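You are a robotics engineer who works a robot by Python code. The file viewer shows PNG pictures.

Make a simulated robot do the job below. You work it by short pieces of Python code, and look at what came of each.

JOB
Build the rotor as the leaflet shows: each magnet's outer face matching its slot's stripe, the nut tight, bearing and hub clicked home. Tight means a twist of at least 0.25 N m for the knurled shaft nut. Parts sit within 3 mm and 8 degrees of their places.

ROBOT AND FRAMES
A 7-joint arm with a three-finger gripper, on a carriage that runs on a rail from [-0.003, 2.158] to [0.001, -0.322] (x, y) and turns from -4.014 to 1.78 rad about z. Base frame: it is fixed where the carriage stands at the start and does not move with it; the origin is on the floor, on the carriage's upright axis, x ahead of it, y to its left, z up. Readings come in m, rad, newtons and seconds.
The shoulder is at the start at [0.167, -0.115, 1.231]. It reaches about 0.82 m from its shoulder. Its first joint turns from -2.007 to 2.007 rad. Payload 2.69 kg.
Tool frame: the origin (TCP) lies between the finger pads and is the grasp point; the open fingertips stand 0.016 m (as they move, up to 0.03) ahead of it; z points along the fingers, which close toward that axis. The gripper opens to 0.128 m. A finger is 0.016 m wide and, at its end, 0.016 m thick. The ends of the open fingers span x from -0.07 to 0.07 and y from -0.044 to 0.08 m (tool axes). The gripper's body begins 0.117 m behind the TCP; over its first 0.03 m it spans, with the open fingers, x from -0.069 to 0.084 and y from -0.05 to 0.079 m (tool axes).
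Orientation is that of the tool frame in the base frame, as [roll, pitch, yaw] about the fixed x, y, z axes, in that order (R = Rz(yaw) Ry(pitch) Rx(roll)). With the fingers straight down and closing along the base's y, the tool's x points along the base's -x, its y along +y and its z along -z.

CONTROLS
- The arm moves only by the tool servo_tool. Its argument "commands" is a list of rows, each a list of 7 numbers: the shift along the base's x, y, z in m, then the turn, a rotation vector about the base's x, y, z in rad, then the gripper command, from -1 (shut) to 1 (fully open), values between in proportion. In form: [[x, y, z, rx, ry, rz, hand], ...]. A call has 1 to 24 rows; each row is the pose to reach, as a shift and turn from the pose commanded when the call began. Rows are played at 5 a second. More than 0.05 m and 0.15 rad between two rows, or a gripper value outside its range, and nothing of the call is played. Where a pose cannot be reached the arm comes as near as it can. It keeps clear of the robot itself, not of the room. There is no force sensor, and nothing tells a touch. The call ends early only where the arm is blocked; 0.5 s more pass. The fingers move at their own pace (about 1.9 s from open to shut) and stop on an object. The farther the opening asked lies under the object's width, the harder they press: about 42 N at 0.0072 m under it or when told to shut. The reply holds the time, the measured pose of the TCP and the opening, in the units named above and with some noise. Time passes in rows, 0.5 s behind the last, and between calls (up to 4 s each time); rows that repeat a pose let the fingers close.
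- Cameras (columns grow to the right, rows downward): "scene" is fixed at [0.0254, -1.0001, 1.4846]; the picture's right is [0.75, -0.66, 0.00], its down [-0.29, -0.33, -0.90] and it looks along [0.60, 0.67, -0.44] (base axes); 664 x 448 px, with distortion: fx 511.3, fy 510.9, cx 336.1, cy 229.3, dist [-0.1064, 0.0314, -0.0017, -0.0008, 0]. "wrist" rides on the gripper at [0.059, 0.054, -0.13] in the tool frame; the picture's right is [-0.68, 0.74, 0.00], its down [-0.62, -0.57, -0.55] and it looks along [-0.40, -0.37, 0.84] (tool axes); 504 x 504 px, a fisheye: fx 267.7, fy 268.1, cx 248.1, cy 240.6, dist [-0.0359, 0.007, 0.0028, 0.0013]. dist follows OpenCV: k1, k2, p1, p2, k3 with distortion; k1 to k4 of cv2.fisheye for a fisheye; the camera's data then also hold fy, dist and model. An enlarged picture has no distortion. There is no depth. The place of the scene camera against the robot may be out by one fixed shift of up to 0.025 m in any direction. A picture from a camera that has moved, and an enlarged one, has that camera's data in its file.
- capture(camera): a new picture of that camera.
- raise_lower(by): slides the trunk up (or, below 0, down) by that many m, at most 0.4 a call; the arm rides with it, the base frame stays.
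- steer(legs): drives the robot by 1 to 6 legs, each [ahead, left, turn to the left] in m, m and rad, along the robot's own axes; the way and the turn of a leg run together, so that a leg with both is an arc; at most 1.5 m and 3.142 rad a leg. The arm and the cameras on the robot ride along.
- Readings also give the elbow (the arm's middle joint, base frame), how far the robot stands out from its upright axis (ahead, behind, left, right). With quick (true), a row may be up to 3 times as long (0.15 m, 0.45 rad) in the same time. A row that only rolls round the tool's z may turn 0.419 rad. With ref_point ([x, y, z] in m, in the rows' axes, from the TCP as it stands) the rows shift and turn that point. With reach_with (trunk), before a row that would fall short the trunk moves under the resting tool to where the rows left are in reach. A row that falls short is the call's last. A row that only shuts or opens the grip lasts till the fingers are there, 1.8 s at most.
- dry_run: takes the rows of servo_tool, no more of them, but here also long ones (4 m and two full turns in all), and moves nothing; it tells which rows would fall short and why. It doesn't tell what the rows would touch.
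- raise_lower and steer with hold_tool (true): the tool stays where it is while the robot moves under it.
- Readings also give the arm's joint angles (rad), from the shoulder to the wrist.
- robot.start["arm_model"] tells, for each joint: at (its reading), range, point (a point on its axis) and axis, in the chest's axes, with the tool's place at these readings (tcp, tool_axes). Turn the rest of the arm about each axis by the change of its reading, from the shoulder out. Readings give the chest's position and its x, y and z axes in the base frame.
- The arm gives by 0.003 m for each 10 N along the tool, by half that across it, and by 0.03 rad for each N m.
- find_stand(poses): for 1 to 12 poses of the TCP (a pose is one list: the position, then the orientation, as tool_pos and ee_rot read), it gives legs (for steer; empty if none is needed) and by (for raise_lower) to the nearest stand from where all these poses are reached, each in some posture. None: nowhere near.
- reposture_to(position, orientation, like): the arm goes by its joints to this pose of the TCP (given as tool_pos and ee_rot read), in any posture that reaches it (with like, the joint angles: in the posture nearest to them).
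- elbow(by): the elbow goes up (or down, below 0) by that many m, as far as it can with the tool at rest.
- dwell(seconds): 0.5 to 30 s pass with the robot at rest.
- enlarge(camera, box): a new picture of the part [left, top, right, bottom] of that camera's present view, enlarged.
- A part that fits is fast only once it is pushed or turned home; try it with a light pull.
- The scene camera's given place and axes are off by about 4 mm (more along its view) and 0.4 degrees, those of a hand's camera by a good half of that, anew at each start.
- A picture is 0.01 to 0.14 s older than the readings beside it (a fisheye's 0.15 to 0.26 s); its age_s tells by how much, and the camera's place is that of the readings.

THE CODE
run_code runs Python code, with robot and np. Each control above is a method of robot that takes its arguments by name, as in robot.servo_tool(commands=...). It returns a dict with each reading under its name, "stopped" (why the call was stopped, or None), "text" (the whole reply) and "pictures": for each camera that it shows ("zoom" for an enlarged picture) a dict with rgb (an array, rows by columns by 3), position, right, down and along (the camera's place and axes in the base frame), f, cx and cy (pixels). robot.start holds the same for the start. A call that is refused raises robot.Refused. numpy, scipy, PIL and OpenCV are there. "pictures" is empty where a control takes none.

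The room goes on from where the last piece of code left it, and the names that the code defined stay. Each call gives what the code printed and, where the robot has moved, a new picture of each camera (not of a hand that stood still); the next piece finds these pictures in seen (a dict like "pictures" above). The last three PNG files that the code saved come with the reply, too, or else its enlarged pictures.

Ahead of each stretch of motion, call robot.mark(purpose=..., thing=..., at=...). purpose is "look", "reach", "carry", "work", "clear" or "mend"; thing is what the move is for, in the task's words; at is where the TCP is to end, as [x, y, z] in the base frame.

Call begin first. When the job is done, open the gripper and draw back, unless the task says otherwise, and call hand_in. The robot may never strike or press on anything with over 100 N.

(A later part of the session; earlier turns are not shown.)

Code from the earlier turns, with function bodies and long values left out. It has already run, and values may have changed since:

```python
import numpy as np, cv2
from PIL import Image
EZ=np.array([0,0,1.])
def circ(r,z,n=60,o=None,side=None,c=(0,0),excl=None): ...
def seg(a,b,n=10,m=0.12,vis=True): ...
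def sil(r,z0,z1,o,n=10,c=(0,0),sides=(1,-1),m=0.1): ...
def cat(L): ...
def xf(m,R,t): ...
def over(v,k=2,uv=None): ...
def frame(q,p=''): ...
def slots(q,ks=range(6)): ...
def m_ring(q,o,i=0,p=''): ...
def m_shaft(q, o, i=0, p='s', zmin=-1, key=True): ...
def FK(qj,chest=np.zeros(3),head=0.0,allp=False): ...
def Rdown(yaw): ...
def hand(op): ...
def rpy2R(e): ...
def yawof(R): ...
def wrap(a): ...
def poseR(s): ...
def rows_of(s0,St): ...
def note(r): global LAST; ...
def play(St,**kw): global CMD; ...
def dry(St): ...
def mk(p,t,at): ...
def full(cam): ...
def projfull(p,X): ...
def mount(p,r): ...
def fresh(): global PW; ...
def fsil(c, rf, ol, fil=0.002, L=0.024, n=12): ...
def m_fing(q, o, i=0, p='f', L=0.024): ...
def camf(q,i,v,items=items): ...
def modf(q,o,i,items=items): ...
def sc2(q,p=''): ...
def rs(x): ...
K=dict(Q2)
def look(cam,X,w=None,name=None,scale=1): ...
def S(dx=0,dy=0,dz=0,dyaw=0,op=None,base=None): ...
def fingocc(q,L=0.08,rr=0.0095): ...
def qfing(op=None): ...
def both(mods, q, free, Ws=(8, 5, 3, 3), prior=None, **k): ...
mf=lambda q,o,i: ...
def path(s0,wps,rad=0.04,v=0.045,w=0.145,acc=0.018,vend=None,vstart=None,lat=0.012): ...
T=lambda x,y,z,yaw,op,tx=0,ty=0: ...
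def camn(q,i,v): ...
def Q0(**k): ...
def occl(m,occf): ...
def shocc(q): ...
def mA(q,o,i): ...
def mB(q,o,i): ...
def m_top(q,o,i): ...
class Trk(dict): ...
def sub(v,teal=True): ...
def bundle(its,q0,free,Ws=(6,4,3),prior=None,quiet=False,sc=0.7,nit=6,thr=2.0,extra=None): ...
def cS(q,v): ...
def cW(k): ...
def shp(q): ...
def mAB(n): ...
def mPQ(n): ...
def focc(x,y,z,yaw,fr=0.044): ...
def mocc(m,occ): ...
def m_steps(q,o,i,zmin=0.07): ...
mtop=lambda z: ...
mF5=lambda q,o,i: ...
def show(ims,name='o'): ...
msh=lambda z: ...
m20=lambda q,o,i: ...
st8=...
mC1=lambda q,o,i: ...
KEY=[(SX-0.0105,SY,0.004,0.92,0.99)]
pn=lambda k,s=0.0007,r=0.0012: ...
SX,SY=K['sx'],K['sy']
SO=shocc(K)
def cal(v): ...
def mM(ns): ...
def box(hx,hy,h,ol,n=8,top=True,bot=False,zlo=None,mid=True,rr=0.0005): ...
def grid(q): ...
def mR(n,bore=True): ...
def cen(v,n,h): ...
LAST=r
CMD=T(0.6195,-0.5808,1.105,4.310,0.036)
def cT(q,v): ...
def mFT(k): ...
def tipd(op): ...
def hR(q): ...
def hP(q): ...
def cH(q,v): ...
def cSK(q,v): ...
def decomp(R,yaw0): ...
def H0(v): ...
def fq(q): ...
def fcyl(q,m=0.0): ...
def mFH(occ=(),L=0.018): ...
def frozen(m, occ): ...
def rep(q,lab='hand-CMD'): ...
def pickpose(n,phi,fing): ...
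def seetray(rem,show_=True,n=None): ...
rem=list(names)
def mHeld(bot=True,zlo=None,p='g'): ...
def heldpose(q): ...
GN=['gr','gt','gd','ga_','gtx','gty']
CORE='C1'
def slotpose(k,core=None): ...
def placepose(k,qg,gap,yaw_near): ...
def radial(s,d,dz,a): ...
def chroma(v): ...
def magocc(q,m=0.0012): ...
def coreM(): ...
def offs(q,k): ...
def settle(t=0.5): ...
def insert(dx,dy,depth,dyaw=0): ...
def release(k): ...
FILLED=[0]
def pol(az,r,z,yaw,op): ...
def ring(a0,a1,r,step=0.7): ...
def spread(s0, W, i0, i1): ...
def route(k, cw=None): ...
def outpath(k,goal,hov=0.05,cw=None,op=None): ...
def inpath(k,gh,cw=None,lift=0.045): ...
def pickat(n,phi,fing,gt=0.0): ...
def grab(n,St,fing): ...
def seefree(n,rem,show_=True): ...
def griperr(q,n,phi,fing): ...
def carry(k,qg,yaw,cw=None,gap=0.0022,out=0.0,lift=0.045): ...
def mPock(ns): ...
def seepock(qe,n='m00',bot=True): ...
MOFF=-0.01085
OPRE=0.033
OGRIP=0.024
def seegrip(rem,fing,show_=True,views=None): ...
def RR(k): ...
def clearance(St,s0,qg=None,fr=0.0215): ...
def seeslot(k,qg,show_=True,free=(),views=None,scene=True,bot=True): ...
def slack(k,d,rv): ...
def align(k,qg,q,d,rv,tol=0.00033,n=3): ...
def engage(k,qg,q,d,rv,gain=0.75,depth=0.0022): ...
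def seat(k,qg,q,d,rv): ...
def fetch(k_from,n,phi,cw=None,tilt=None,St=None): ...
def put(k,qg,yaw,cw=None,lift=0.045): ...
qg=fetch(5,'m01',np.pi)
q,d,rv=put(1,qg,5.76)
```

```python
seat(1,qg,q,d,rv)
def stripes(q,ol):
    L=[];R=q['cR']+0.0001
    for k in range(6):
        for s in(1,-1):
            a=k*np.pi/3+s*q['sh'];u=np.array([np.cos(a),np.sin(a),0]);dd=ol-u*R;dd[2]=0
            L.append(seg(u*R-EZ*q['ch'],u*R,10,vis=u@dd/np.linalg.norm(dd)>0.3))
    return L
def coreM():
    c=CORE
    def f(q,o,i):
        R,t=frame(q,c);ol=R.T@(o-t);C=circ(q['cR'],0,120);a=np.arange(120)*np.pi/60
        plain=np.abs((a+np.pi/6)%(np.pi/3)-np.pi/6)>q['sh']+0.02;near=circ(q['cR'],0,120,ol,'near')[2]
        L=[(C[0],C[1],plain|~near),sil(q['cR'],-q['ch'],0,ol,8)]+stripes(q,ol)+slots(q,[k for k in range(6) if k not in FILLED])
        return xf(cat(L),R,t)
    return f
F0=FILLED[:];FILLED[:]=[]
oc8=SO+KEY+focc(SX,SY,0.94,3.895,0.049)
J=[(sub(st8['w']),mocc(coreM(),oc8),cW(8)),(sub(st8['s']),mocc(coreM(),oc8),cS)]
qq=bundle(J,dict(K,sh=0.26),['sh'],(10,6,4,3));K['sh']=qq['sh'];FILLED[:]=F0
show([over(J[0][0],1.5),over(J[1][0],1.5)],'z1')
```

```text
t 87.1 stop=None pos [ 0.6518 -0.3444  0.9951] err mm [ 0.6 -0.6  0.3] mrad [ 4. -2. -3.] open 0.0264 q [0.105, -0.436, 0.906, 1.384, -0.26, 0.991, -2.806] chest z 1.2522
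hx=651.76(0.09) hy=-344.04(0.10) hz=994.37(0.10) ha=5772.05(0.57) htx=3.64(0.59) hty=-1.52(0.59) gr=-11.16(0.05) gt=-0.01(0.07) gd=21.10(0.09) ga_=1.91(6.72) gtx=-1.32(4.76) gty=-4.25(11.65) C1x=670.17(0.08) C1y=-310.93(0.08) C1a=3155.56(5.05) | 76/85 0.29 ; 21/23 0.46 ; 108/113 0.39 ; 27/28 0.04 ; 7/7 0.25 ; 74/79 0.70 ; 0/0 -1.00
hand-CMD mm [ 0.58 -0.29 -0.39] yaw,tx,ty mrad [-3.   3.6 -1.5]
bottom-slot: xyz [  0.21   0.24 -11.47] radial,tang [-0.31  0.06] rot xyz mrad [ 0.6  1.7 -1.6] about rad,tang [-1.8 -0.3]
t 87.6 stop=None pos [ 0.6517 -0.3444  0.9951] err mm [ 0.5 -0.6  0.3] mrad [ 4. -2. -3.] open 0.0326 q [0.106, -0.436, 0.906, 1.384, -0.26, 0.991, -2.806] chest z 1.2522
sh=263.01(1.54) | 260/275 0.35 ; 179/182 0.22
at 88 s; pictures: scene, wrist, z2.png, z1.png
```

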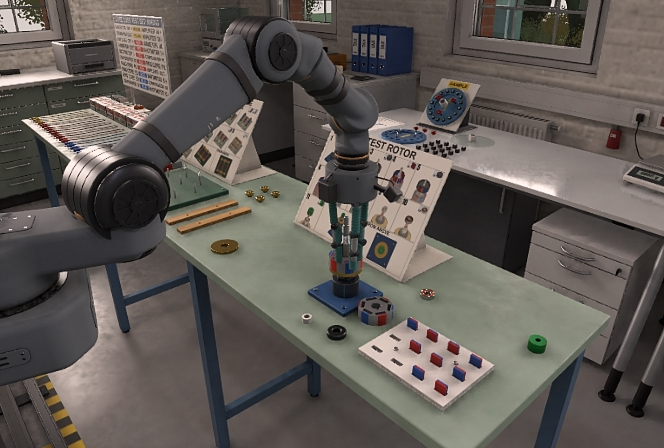

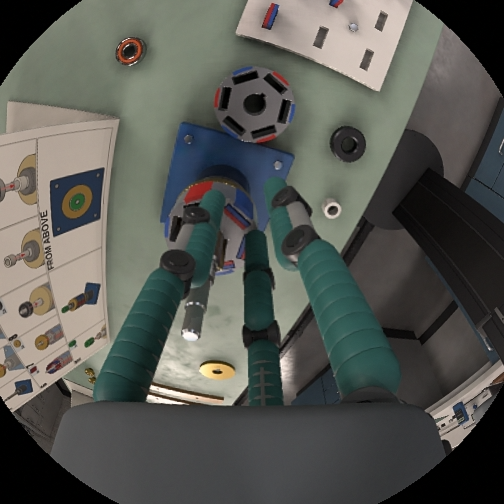

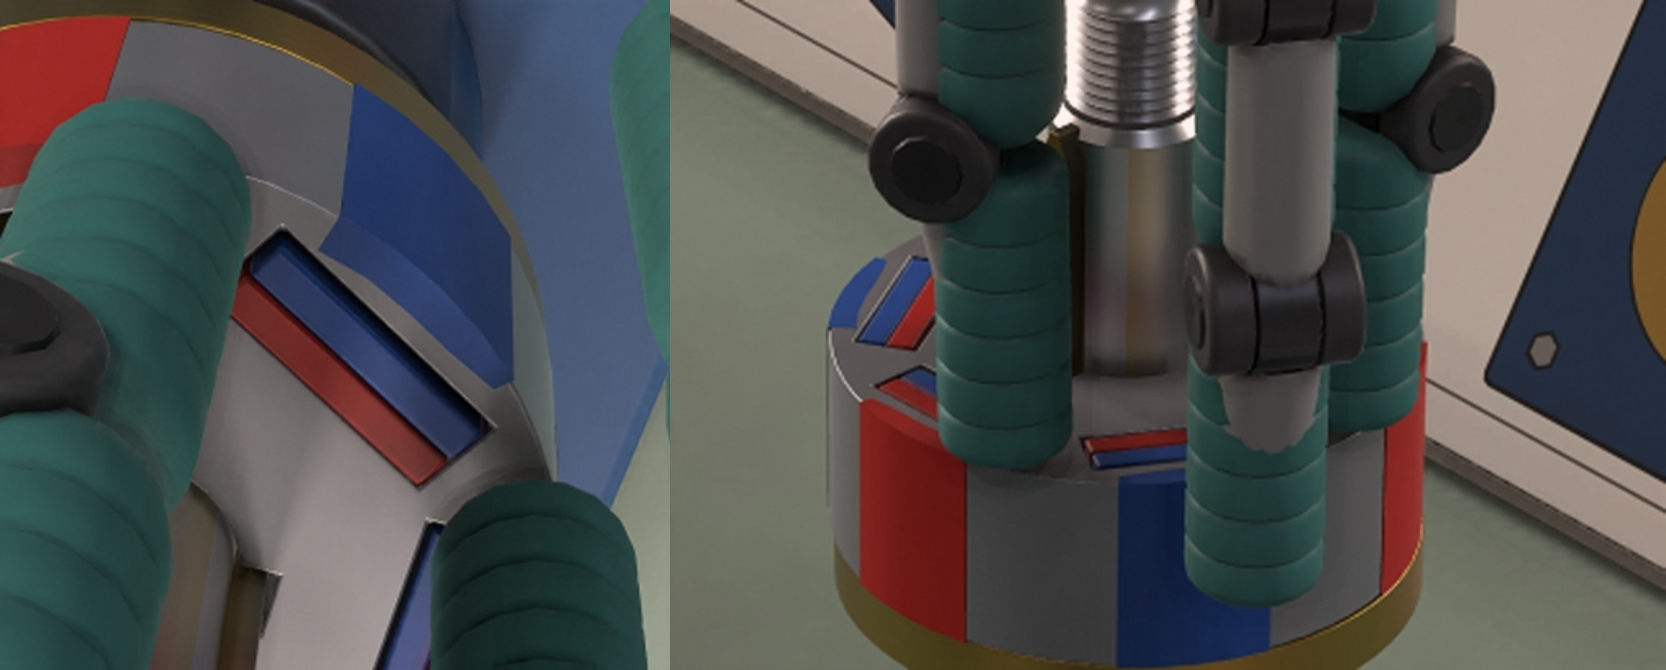

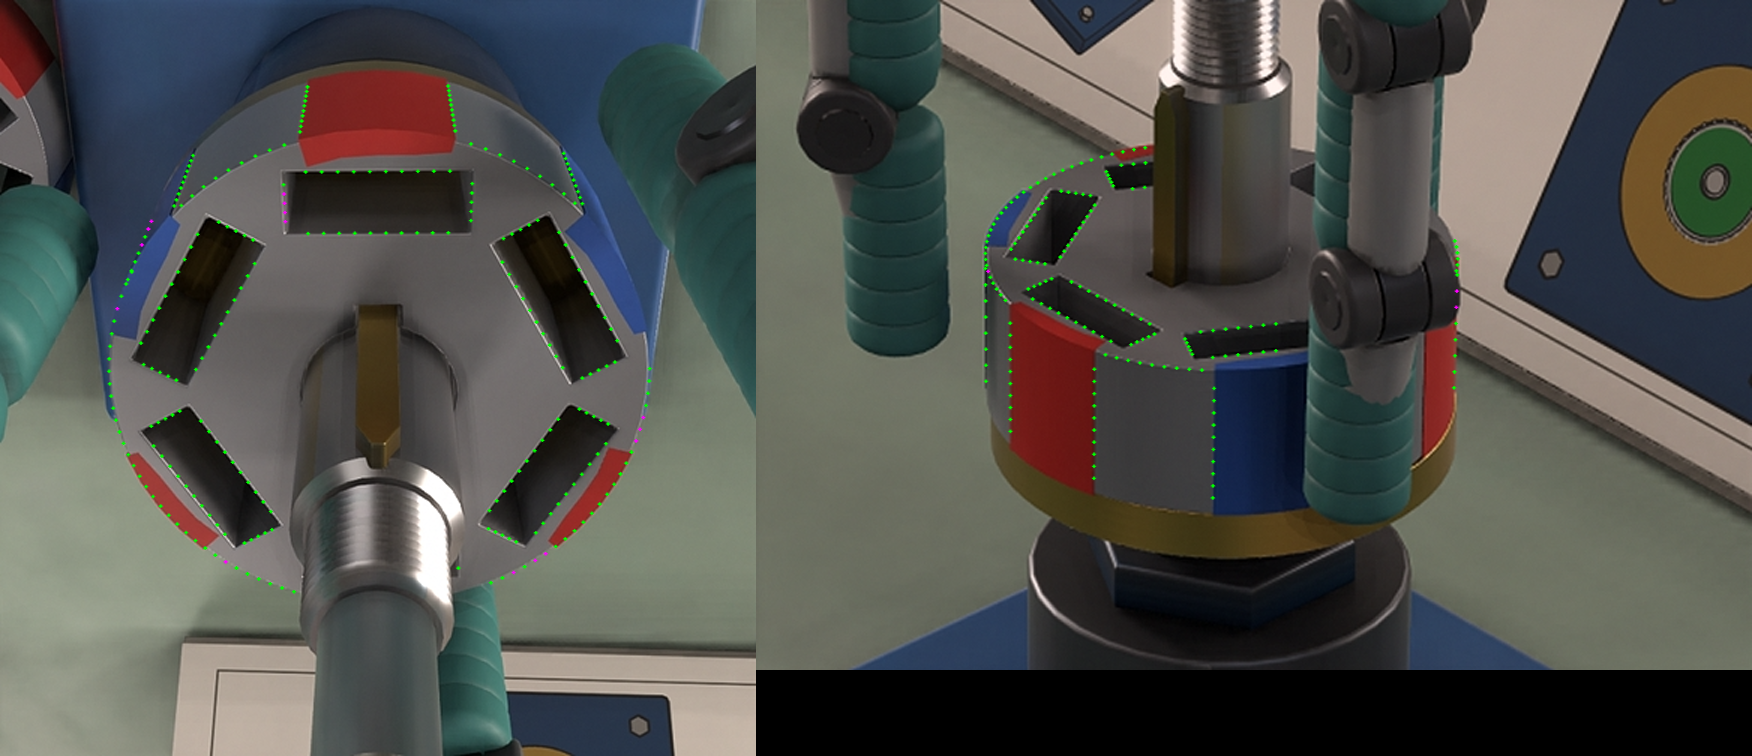

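```python
qg=fetch(1,'m12',np.pi)
q,d,rv=put(4,qg,2.63)
```

```text
14 every row is in reach (7.8, 4.4)
t 91.3 stop=None pos [ 0.6216 -0.5958  0.909 ] err mm [ 2.5 -0.1  0.2] mrad [-2. -5. -2.] open 0.0265 q [0.309, -0.148, 1.161, 1.222, -0.232, 0.878, -2.203] chest z 1.2522
hx=619.71(0.08) hy=-595.46(0.06) hz=909.12(0.12) ha=4714.85(0.54) htx=-1.64(0.59) hty=-4.30(0.59) td=31.07(0.07) fr=21.48(0.03) gr=-10.32(0.09) gt=0.12(0.29) gd=21.87(0.15) ga_=-2.87(10.78) gtx=-1.76(13.06) gty=-8.58(13.33) | 178/193 0.31 ; 86/94 0.38 ; 71/79 0.47 ; 34/34 0.08 ; 27/27 0.08
hand-CMD mm [0.62 0.24 0.32] yaw,tx,ty mrad [-1.6 -1.6 -4.3]
22 every row is in reach (10.9, 2.2)
t 95.9 stop=None pos [ 0.6872 -0.2784  1.0101] err mm [-0.7 -0.1  1.2] mrad [-1. -3. -1.] open 0.0265 q [-0.314, -0.017, 0.981, 1.145, -0.328, 1.19, 0.269] chest z 1.2522
t 96.4 stop=None pos [ 0.6873 -0.2785  1.0102] err mm [-0.6 -0.2  1.3] mrad [-1. -3. -1.] open 0.0265 q [-0.314, -0.017, 0.981, 1.143, -0.33, 1.192, 0.269] chest z 1.2522
hx=688.25(0.07) hy=-279.16(0.06) hz=1009.40(0.07) ha=2636.80(0.57) htx=-1.18(0.58) hty=-2.47(0.58) gr=-10.17(0.04) gt=0.03(0.06) gd=21.86(0.07) ga_=-4.80(4.90) gtx=0.69(3.56) gty=-4.56(2.45) C1x=670.23(0.05) C1y=-310.98(0.06) C1a=3155.66(1.10) | 131/139 0.28 ; 70/73 0.22 ; 71/76 0.41 ; 52/52 0.13 ; 30/30 0.22 ; 196/203 0.19 ; 0/0 -1.00
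hand-CMD mm [ 0.32 -0.91  0.54] yaw,tx,ty mrad [-0.1 -1.2 -2.5]
bottom-slot: xyz [ 0.07 -0.55  2.75] radial,tang [-0.44 -0.32] rot xyz mrad [ 3.1 -4.1 -2.1] about rad,tang [-2.  -4.7]
t 97.7 stop=None pos [ 0.6879 -0.2774  1.0028] err mm [ 0.   0.4 -1.1] mrad [-3. -2. -1.] open 0.0265 q [-0.316, -0.017, 0.991, 1.148, -0.325, 1.175, 0.278] chest z 1.2522
hx=688.15(0.07) hy=-277.74(0.07) hz=1003.36(0.07) ha=2636.87(0.57) htx=-2.50(0.59) hty=-1.14(0.58) gr=-10.14(0.05) gt=0.02(0.07) gd=21.85(0.07) ga_=-7.04(6.29) gtx=1.82(4.63) gty=3.99(11.29) C1x=670.27(0.06) C1y=-310.99(0.06) C1a=3153.87(1.21) | 112/122 0.33 ; 52/57 0.34 ; 80/83 0.29 ; 31/31 0.16 ; 13/13 0.24 ; 191/199 0.22 ; 0/0 -1.00
hand-CMD mm [ 0.28  0.1  -0.54] yaw,tx,ty mrad [-0.  -2.5 -1.1]
bottom-slot: xyz [-0.28  0.7  -3.25] radial,tang [0.47 0.59] rot xyz mrad [-5.1  2.4 -2.5] about rad,tang [-0.4  5.6]
at 98 s; pictures: scene, wrist, z1.png
```

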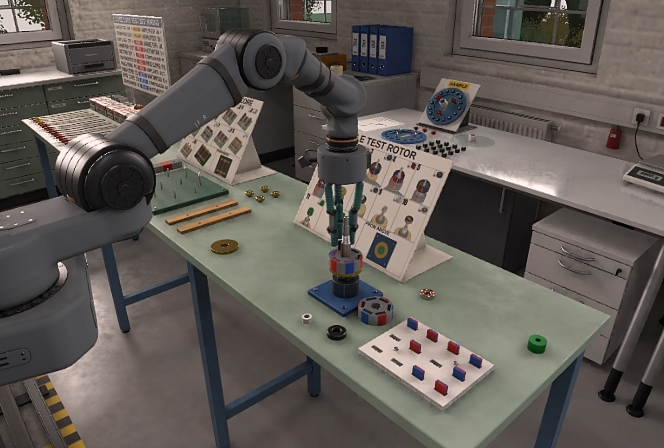

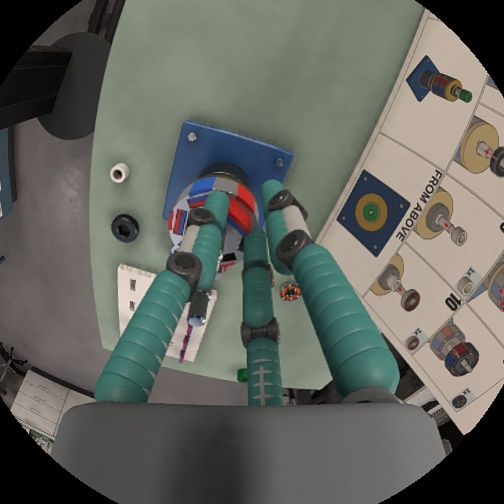

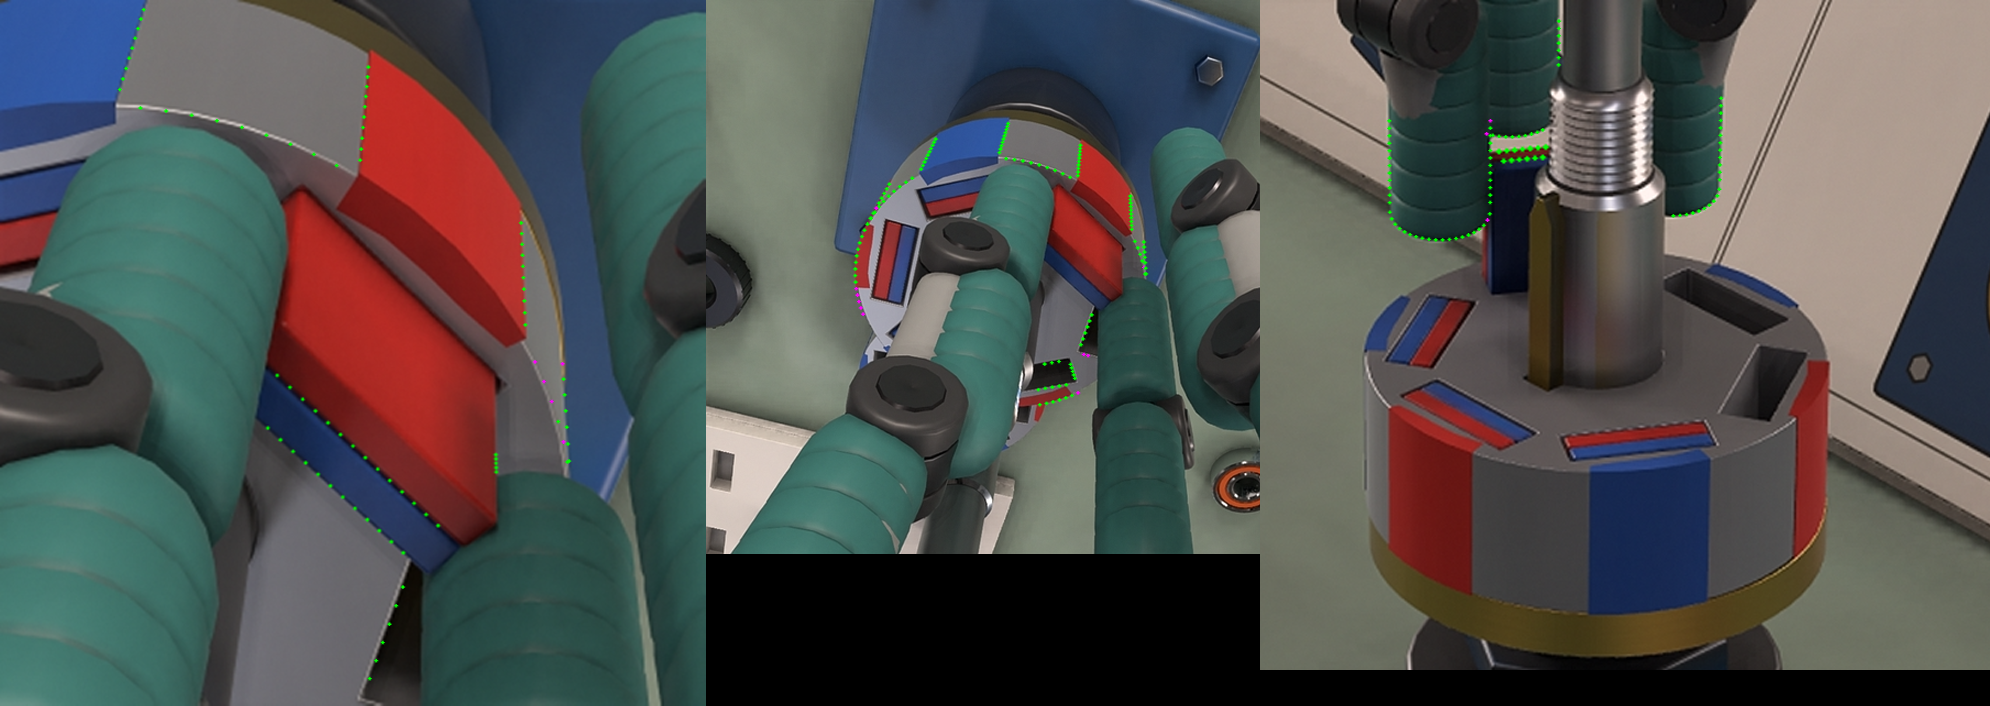

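```python
seat(4,qg,q,d,rv)
gp=pickat('m21',0,'A');gp[3]+=0.002;z=CMD[2]+0.008
W=[pol(np.radians(52),0.05,z,np.radians(142),OPRE),pol(np.radians(12),0.05,z,np.radians(102),OPRE),T(SX+0.046,SY-0.045,z,np.radians(85),OPRE),S(dz=0.05,base=gp),gp]
St=path(CMD,W,rad=[0.012,0.02,0.02,0.03],vstart=(0.012,0.01),vend=(0.012,0.022),tail=0.0008,lat=0.02)
print(St,dry(St),clearance(St,CMD))
```

```text
t 98.8 stop=None pos [ 0.6883 -0.2793  0.9971] err mm [ 0.3 -1.1  1.4] mrad [-3. -2. -1.] open 0.0265 q [-0.314, -0.016, 1.007, 1.15, -0.318, 1.154, 0.283] chest z 1.2522
hx=688.48(0.07) hy=-278.78(0.07) hz=995.79(0.08) ha=2637.38(0.58) htx=-2.22(0.59) hty=-2.17(0.59) gr=-10.13(0.05) gt=0.00(0.07) gd=21.85(0.08) ga_=-6.02(6.18) gtx=1.86(4.65) gty=7.33(11.27) C1x=670.22(0.06) C1y=-311.01(0.06) C1a=3155.29(1.30) | 98/111 0.25 ; 43/45 0.54 ; 71/74 0.49 ; 30/30 0.10 ; 8/8 0.26 ; 183/190 0.23 ; 0/0 -1.00
hand-CMD mm [ 0.47 -0.59  0.13] yaw,tx,ty mrad [ 0.5 -2.2 -2.2]
bottom-slot: xyz [  0.17  -0.39 -10.84] radial,tang [-0.26 -0.34] rot xyz mrad [-7.7  3.  -2.4] about rad,tang [-1.2  8.2]
t 99.4 stop=None pos [ 0.6883 -0.2794  0.997 ] err mm [ 0.3 -1.2  1.3] mrad [-3. -2. -1.] open 0.0325 q [-0.314, -0.016, 1.007, 1.15, -0.316, 1.154, 0.283] chest z 1.2522
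[[ 0.6902 -0.2771  0.997   2.6105  0.      0.      0.033 ]
 [ 0.6947 -0.2753  0.9996  2.5514  0.      0.      0.033 ]
 [ 0.7007 -0.2756  1.0024  2.4364  0.      0.      0.033 ]
 [ 0.7057 -0.2795  1.0036  2.2947  0.      0.      0.033 ]
 [ 0.7095 -0.2852  1.0037  2.153   0.      0.      0.033 ]
 [ 0.7131 -0.2916  1.0037  2.0114  0.      0.      0.033 ]
 [ 0.7162 -0.3     1.0037  1.8697  0.      0.      0.033 ]
 [ 0.7182 -0.3127  1.0037  1.728   0.      0.      0.033 ]
 [ 0.7173 -0.337   1.0037  1.5863  0.      0.      0.033 ]
 [ 0.7136 -0.376   0.999   1.4931  0.      0.      0.033 ]
 [ 0.7079 -0.4184  0.9889  1.5135  0.      0.      0.033 ]
 [ 0.7021 -0.4609  0.9789  1.534   0.      0.      0.033 ]
 [ 0.6965 -0.503   0.9689  1.5542  0.      0.      0.033 ]
 [ 0.6924 -0.5329  0.9585  1.5686  0.      0.      0.033 ]
 [ 0.6908 -0.5449  0.9386  1.5744  0.      0.      0.033 ]
 [ 0.6907 -0.5458  0.9246  1.5748  0.      0.      0.033 ]
 [ 0.6907 -0.5458  0.9143  1.5748  0.      0.      0.033 ]
 [ 0.6907 -0.5458  0.9102  1.5748  0.      0.      0.033 ]
 [ 0.6907 -0.5458  0.9088  1.5748  0.      0.      0.033 ]] every row is in reach (8.5, 5.3)
at 99 s; pictures: scene, wrist, z2.png
```

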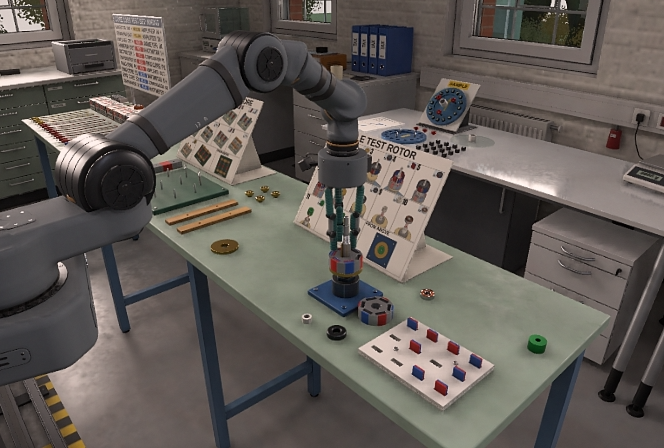

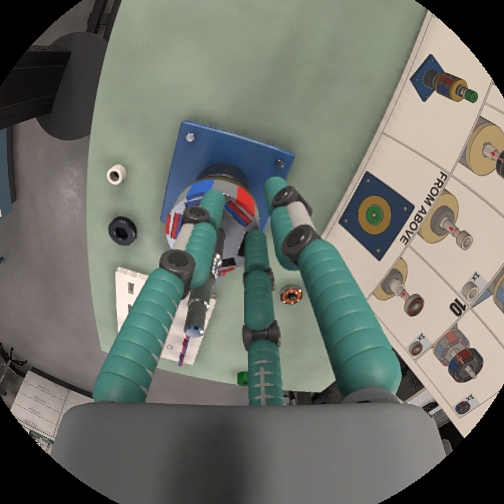

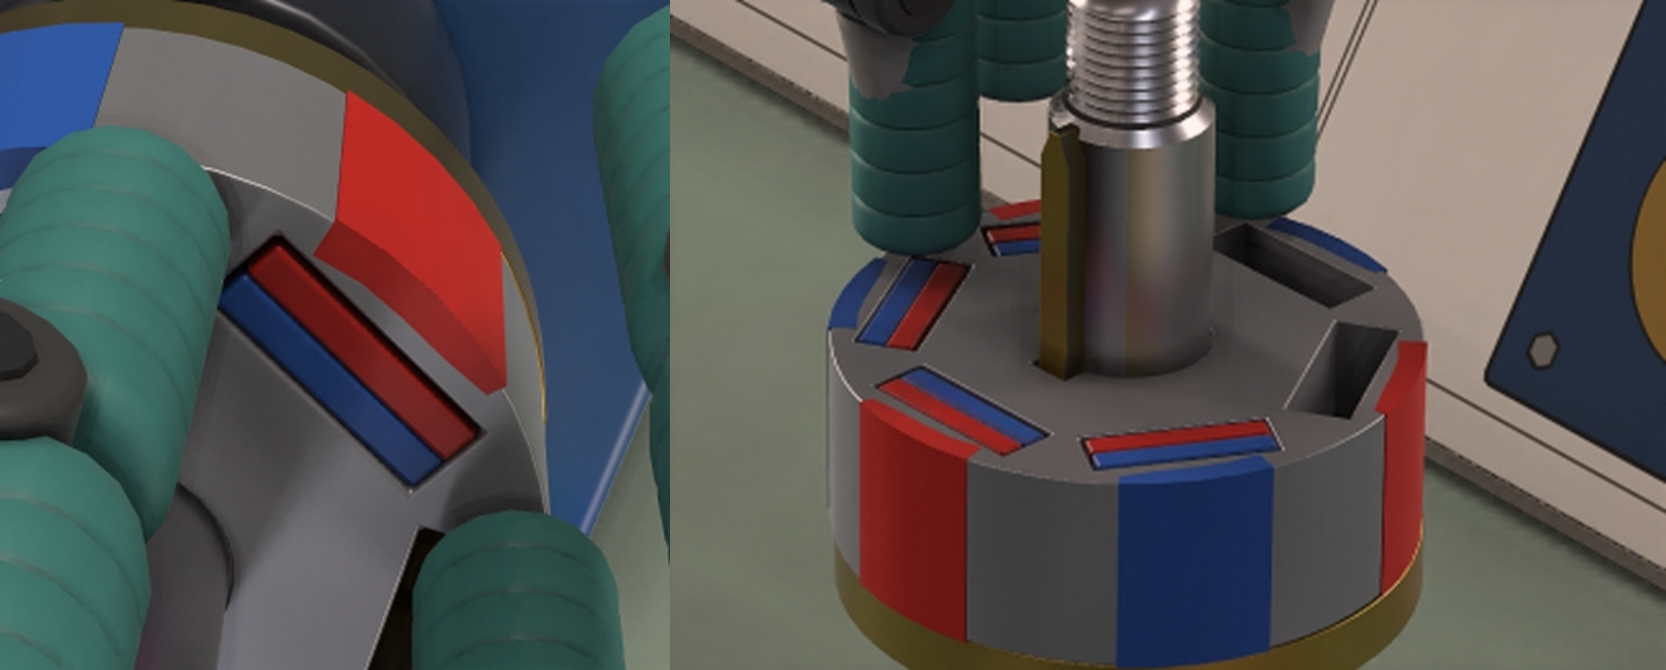

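```python
def fetch(k_from,n,phi,cw=None,St=None,check=False):
    gp=pickat(n,phi,'A');gp[3]+=0.002
    if St is None: St=outpath(k_from,gp,cw=cw)
    t=dry(St);c=clearance(St,CMD);print(len(St),t,c)
    assert t.startswith('every row') and c[0]>2 and c[1]>1
    mk('reach','magnet',St[-1])
    if check:
        play(St);settle();q,e=seefree(n,rem);d,dy=griperr(q,n,phi,'A')
        assert abs(d[0])<0.003 and abs(d[1])<0.002 and abs(e[2])<0.002,'off'
        if abs(d[0])>0.0012 or abs(d[1])>0.0008: play([S(0.7*d[0],0.6*d[1]),S(0.7*d[0],0.6*d[1],op=OGRIP)])
        else: play([S(op=OGRIP)])
    else: play(np.vstack([St,S(base=St[-1],op=OGRIP)]))
    fresh();rem.remove(n)
    qg,e,vs=seegrip(rem,'A')
    assert abs(qg['gr']-MOFF)<0.0018 and abs(qg['ga_'])<0.07 and 0.0255<LAST['opening']<0.0285,'odd grip'
    qg['gt']=0;return qg
def engage(k,qg,q,d,rv,gain=0.6,depth=0.0022):
    qg.update({k_:q[k_] for k_ in GN});g=d[2]
    dyaw=-rv[2]*0.8 if abs(rv[2])>0.008 else 0;arm=heldpose(q)[1]-hP(q)
    sh=-np.sign(d[:2])*np.maximum(np.abs(d[:2])*gain,np.abs(d[:2])-0.0003)-np.cross([0,0,dyaw],arm)[:2]
    zs=[max(g-0.001,0),g,g+depth*0.5,g+depth,g+depth]
    play([S(sh[0],sh[1],-z,dyaw) for z in zs]);fresh()
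    return seeslot(k,qg,bot=False)
qg=fetch(4,'m21',0,St=St,check=True)
```

```text
19 every row is in reach (8.5, 5.3)
t 103.6 stop=None pos [ 0.6918 -0.5457  0.9099] err mm [1.1 0.1 1.1] mrad [-1.  5.  1.] open 0.0325 q [-0.037, 0.157, 1.414, 0.623, -0.368, 1.306, 0.84] chest z 1.2522
t 104.1 stop=None pos [ 0.6919 -0.5454  0.9101] err mm [1.2 0.4 1.3] mrad [-1.  3.  1.] open 0.0325 q [-0.037, 0.159, 1.412, 0.623, -0.367, 1.306, 0.841] chest z 1.2522
hx=690.88(0.07) hy=-546.45(0.06) hz=909.50(0.09) ha=1576.53(0.54) htx=0.07(0.58) hty=2.15(0.59) td=31.45(0.07) fr=24.37(0.03) m21x=680.12(0.09) m21y=-545.97(0.09) m21a=-0.67(4.57) m21tx=0.31(4.46) m21ty=0.70(4.67) | 82/84 0.26 ; 82/85 0.25 ; 61/74 0.69 ; 33/33 0.08 ; 30/30 0.16
hand-CMD mm [ 0.21 -0.69  0.7 ] yaw,tx,ty mrad [1.7 0.1 2.1]
to go mm [0.14 0.47] yaw mrad -4.4
t 104.7 stop=None pos [ 0.6919 -0.5454  0.9101] err mm [1.2 0.4 1.3] mrad [-1.  3.  1.] open 0.0263 q [-0.037, 0.159, 1.412, 0.623, -0.367, 1.306, 0.841] chest z 1.2522
hx=691.01(0.10) hy=-546.32(0.08) hz=909.39(0.11) ha=1576.51(0.55) htx=0.05(0.59) hty=2.16(0.59) td=31.10(0.08) fr=21.46(0.03) gr=-10.41(0.05) gt=0.03(0.22) gd=22.02(0.09) ga_=-11.86(7.91) gtx=-0.96(10.05) gty=1.74(13.17) | 75/77 0.27 ; 75/76 0.31 ; 71/79 0.37 ; 33/33 0.14 ; 32/32 0.11
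hand-CMD mm [ 0.33 -0.56  0.59] yaw,tx,ty mrad [1.7 0.1 2.2]
at 105 s; pictures: scene, wrist, z1.png
```

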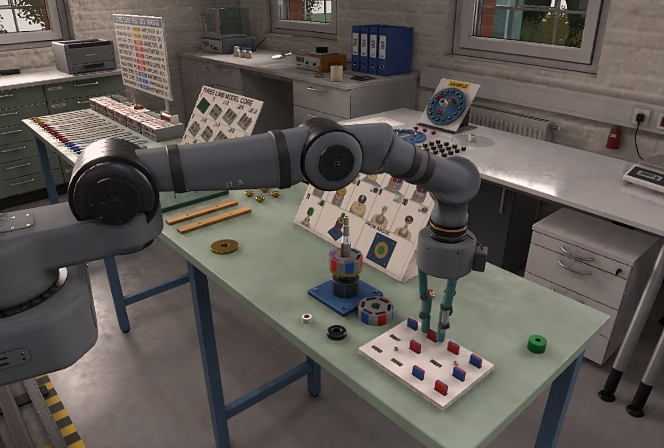

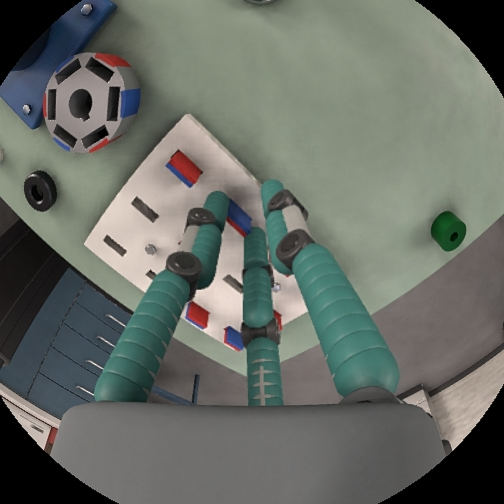

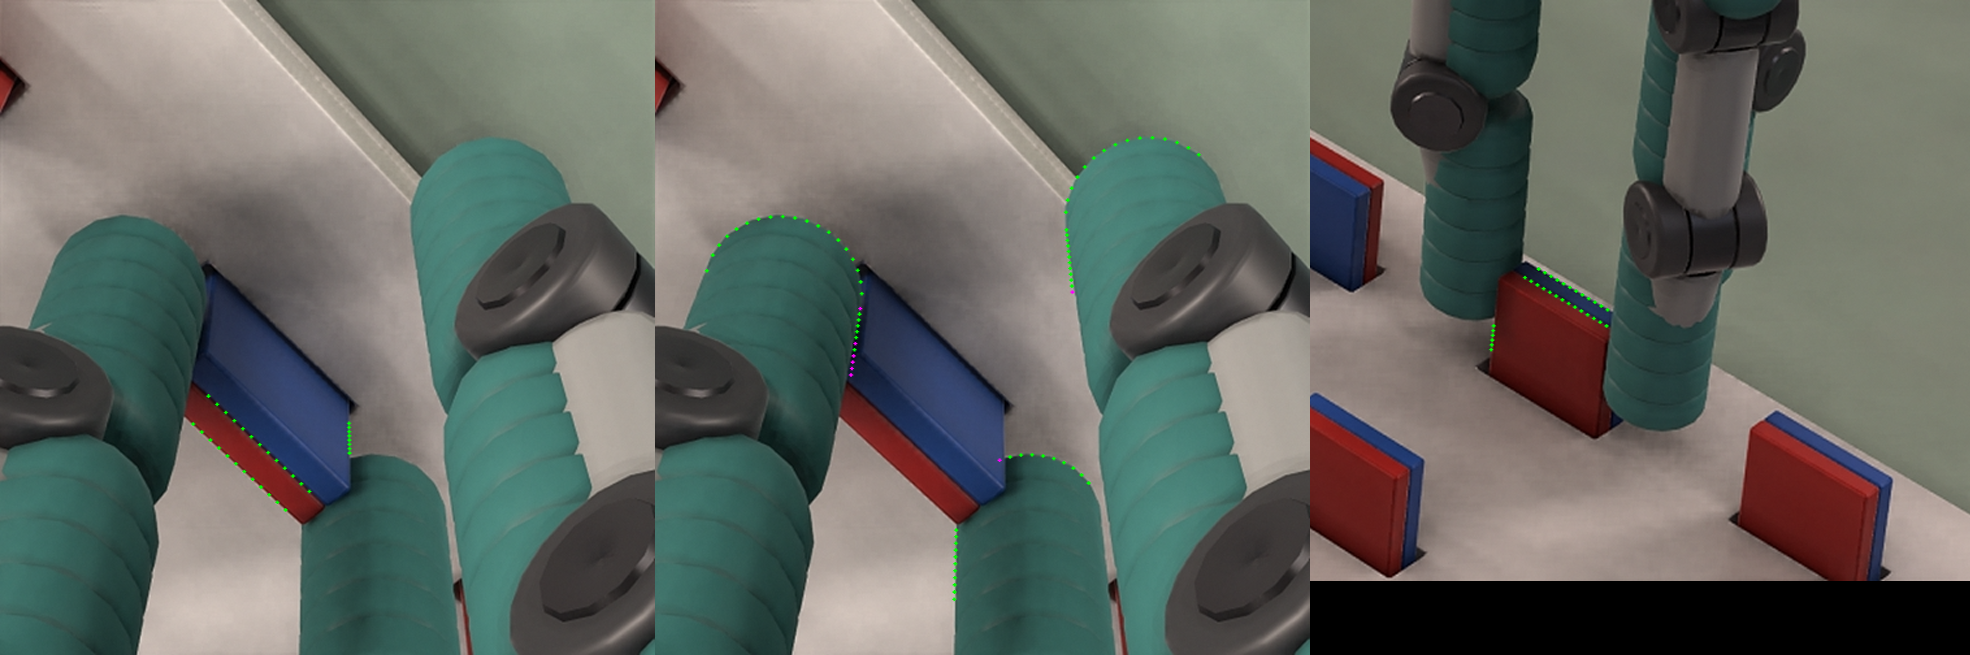

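```python
st10=dict(hub=look('wrist',[K['HUx'],K['HUy'],0.87],60),q=dict(qg))
_inpath=inpath
def inpath(k,gh,cw=None,lift=0.045):
    if k!=3: return _inpath(k,gh,cw,lift)
    z=gh[2]+0.010
    W=[S(dz=lift),T(SX+0.046,SY-0.05,z+0.003,gh[3]-0.06,OGRIP),T(SX+0.046,gh[1],z,gh[3],OGRIP),radial(gh,0.002,0.003,0),gh.copy()]
    return path(CMD,W,rad=[0.025,0.025,0.012,0.003],vstart=(0.012,0.008),vend=(0.012,0.02),tail=0.0004,lat=0.02)
q,d,rv=put(3,qg,1.58)
```

```text
13 every row is in reach (10.0, 2.2)
t 107.6 stop=None pos [ 0.7086 -0.3103  1.0089] err mm [ 1.5 -0.1 -0.1] mrad [ 0. -4.  1.] open 0.0263 q [-0.426, 0.199, 1.07, 0.953, -0.368, 1.316, 1.161] chest z 1.2514
t 108.1 stop=None pos [ 0.7085 -0.3103  1.0092] err mm [ 1.4 -0.1  0.2] mrad [ 0. -4.  1.] open 0.0263 q [-0.426, 0.199, 1.07, 0.951, -0.37, 1.316, 1.161] chest z 1.2514
hx=707.65(0.07) hy=-310.92(0.07) hz=1008.07(0.08) ha=1599.61(0.57) htx=0.53(0.58) hty=-4.14(0.58) gr=-10.30(0.04) gt=0.02(0.06) gd=22.01(0.07) ga_=-8.90(4.72) gtx=-0.16(3.69) gty=-0.47(2.42) C1x=670.22(0.06) C1y=-310.97(0.06) C1a=3156.42(1.17) | 106/115 0.34 ; 53/61 0.38 ; 73/75 0.29 ; 51/51 0.13 ; 52/52 0.25 ; 172/174 0.27 ; 0/0 -1.00
hand-CMD mm [ 0.52 -0.76 -0.94] yaw,tx,ty mrad [ 0.9  0.5 -4.1]
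bottom-slot: xyz [ 0.39 -0.58  1.23] radial,tang [ 0.38 -0.59] rot xyz mrad [ 0.4 -4.6  3. ] about rad,tang [ 0.3 -4.6]
t 109.3 stop=None pos [ 0.7075 -0.3088  1.0069] err mm [0.6 1.  1.3] mrad [ 0. -4.  1.] open 0.0263 q [-0.428, 0.201, 1.075, 0.955, -0.367, 1.307, 1.166] chest z 1.2514
hx=707.66(0.07) hy=-309.73(0.07) hz=1005.19(0.08) ha=1599.02(0.58) htx=-0.58(0.59) hty=-4.05(0.58) gr=-10.32(0.04) gt=0.00(0.07) gd=22.05(0.07) ga_=-8.66(6.02) gtx=-0.38(4.60) gty=3.53(11.09) C1x=670.02(0.07) C1y=-310.90(0.07) C1a=3161.78(1.34) | 93/113 0.50 ; 46/58 0.47 ; 70/75 0.68 ; 30/30 0.08 ; 25/26 0.24 ; 168/174 0.42 ; 0/0 -1.00
hand-CMD mm [ 0.76  0.08 -0.39] yaw,tx,ty mrad [ 0.3 -0.6 -4.1]
bottom-slot: xyz [ 0.47  0.33 -1.69] radial,tang [0.48 0.32] rot xyz mrad [-1.1 -0.5 -2.7] about rad,tang [-1.1 -0.5]
at 109 s; pictures: scene, wrist, z1.png
```

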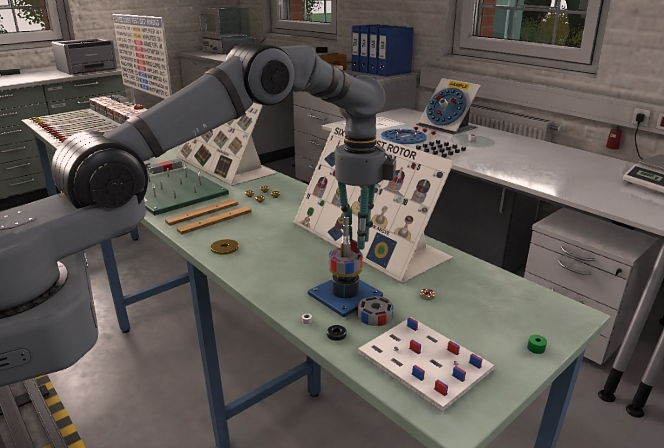

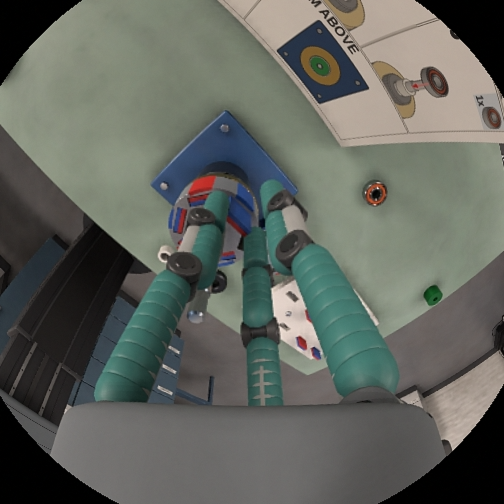

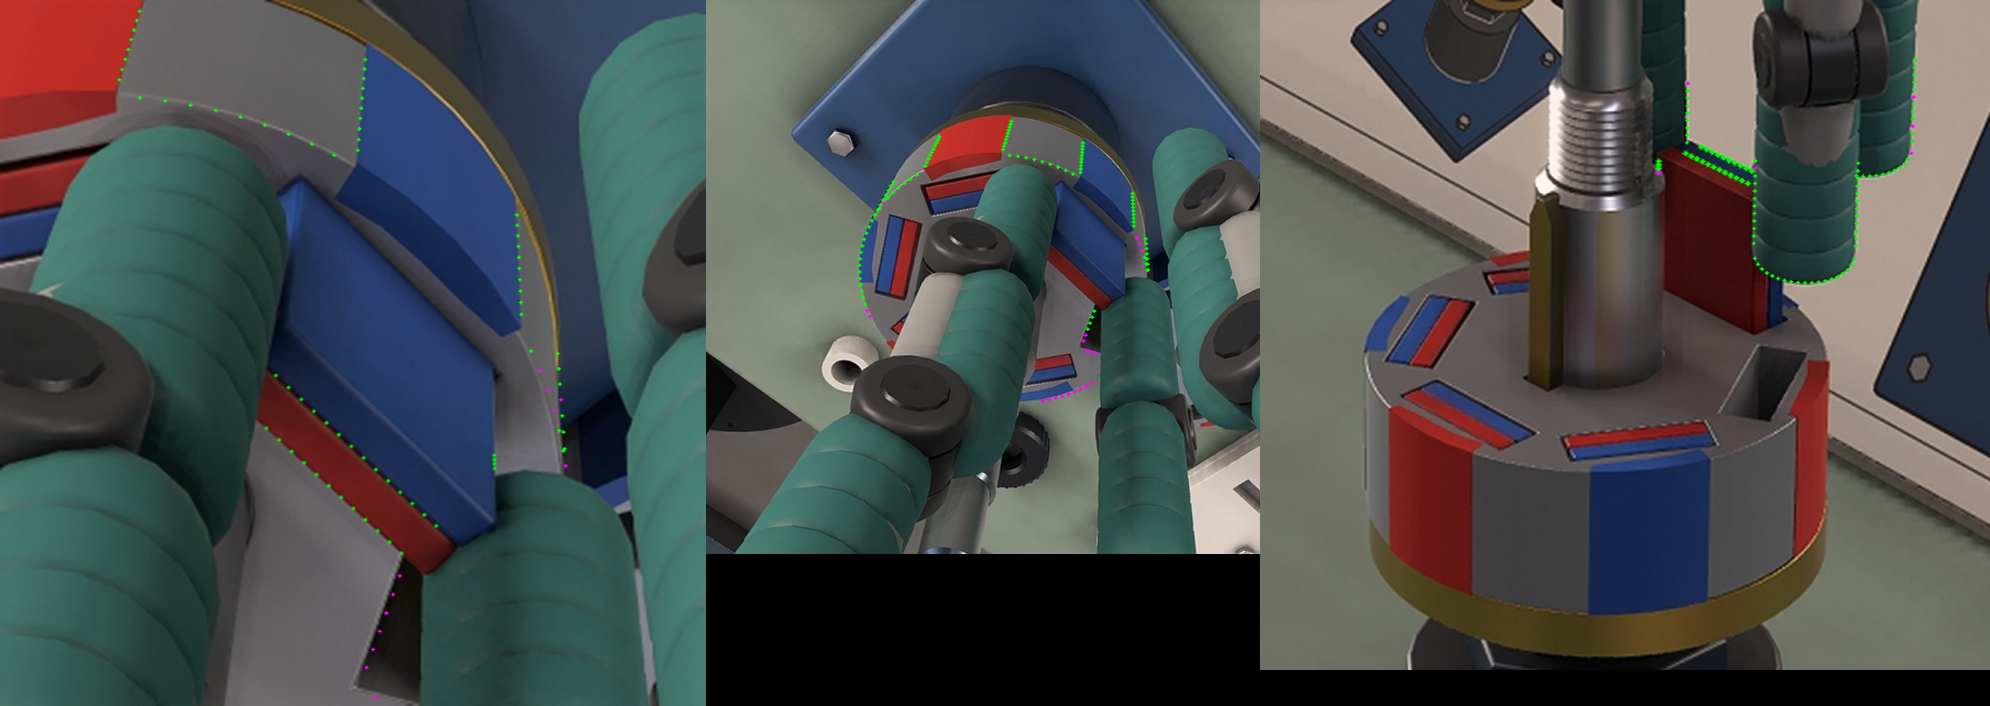

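```python
seat(3,qg,q,d,rv)
st11=dict(bearing=look('wrist',[K['BEx'],K['BEy'],0.865],50))
def out3(gp):
    z=CMD[2]+0.008
    W=[T(SX+0.047,SY-0.002,z,CMD[3],OPRE),T(SX+0.046,SY-0.05,z,np.radians(85),OPRE),S(dz=0.05,base=gp),gp]
    return path(CMD,W,rad=[0.012,0.025,0.03],vstart=(0.012,0.01),vend=(0.012,0.022),tail=0.0008,lat=0.02)
gp=pickat('m20',0,'A');gp[3]+=0.002
qg=fetch(3,'m20',0,St=out3(gp))
q,d,rv=put(2,qg,0.54)
```

```text
t 110.5 stop=None pos [ 0.7074 -0.3097  0.9963] err mm [0.7 0.3 0.5] mrad [ 0. -4.  1.] open 0.0263 q [-0.431, 0.206, 1.091, 0.963, -0.356, 1.278, 1.173] chest z 1.2514
hx=707.12(0.08) hy=-310.56(0.08) hz=995.68(0.08) ha=1599.55(0.57) htx=0.50(0.59) hty=-4.09(0.59) gr=-10.30(0.04) gt=-0.02(0.07) gd=22.01(0.07) ga_=-7.59(6.11) gtx=-1.06(4.61) gty=1.63(11.22) C1x=670.22(0.07) C1y=-310.95(0.06) C1a=3156.58(1.24) | 94/101 0.19 ; 34/44 0.37 ; 75/75 0.34 ; 30/30 0.11 ; 22/22 0.22 ; 160/162 0.26 ; 0/0 -1.00
hand-CMD mm [ 0.46 -0.59 -0.09] yaw,tx,ty mrad [ 0.9  0.5 -4.1]
bottom-slot: xyz [ -0.21  -0.32 -11.16] radial,tang [-0.21 -0.31] rot xyz mrad [-0.6 -2.5  4.1] about rad,tang [-0.6 -2.5]
t 111.1 stop=None pos [ 0.7074 -0.3097  0.9962] err mm [0.7 0.3 0.4] mrad [ 0. -4.  1.] open 0.0326 q [-0.431, 0.206, 1.091, 0.962, -0.356, 1.278, 1.173] chest z 1.2514
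12 every row is in reach (9.3, 5.4)
t 114.3 stop=None pos [ 0.6914 -0.4967  0.909 ] err mm [ 0.8 -0.9  0.2] mrad [ 3. -2. -5.] open 0.0268 q [-0.187, 0.264, 1.318, 0.845, -0.311, 1.148, 0.941] chest z 1.2514
hx=689.74(0.14) hy=-496.46(0.11) hz=908.68(0.13) ha=1570.69(0.56) htx=1.96(0.59) hty=-1.02(0.60) td=31.17(0.08) fr=21.61(0.03) gr=-8.96(0.06) gt=-0.01(0.19) gd=21.19(0.10) ga_=-5.92(7.63) gtx=-2.80(10.49) gty=6.67(12.07) | 55/55 0.16 ; 75/76 0.33 ; 73/79 0.39 ; 36/36 0.10 ; 30/30 0.26
hand-CMD mm [-0.9  -0.65 -0.12] yaw,tx,ty mrad [-4.2  2.  -1. ]
Traceback (most recent call last):
  File "code83", line 9, in <module>
    qg=fetch(3,'m20',0,St=out3(gp))
  File "code81", line 16, in fetch
    assert abs(qg['gr']-MOFF)<0.0018 and abs(qg['ga_'])<0.07 and 0.0255<LAST['opening']<0.0285,'odd grip'
           ^^^^^^^^^^^^^^^^^^^^^^^^^^^^^^^^^^^^^^^^^^^^^^^^^^^^^^^^^^^^^^^^^^^^^^^^^^^^^^^^^^^
AssertionError: odd grip
at 114 s; pictures: scene, wrist, z2.png, z1.png
```

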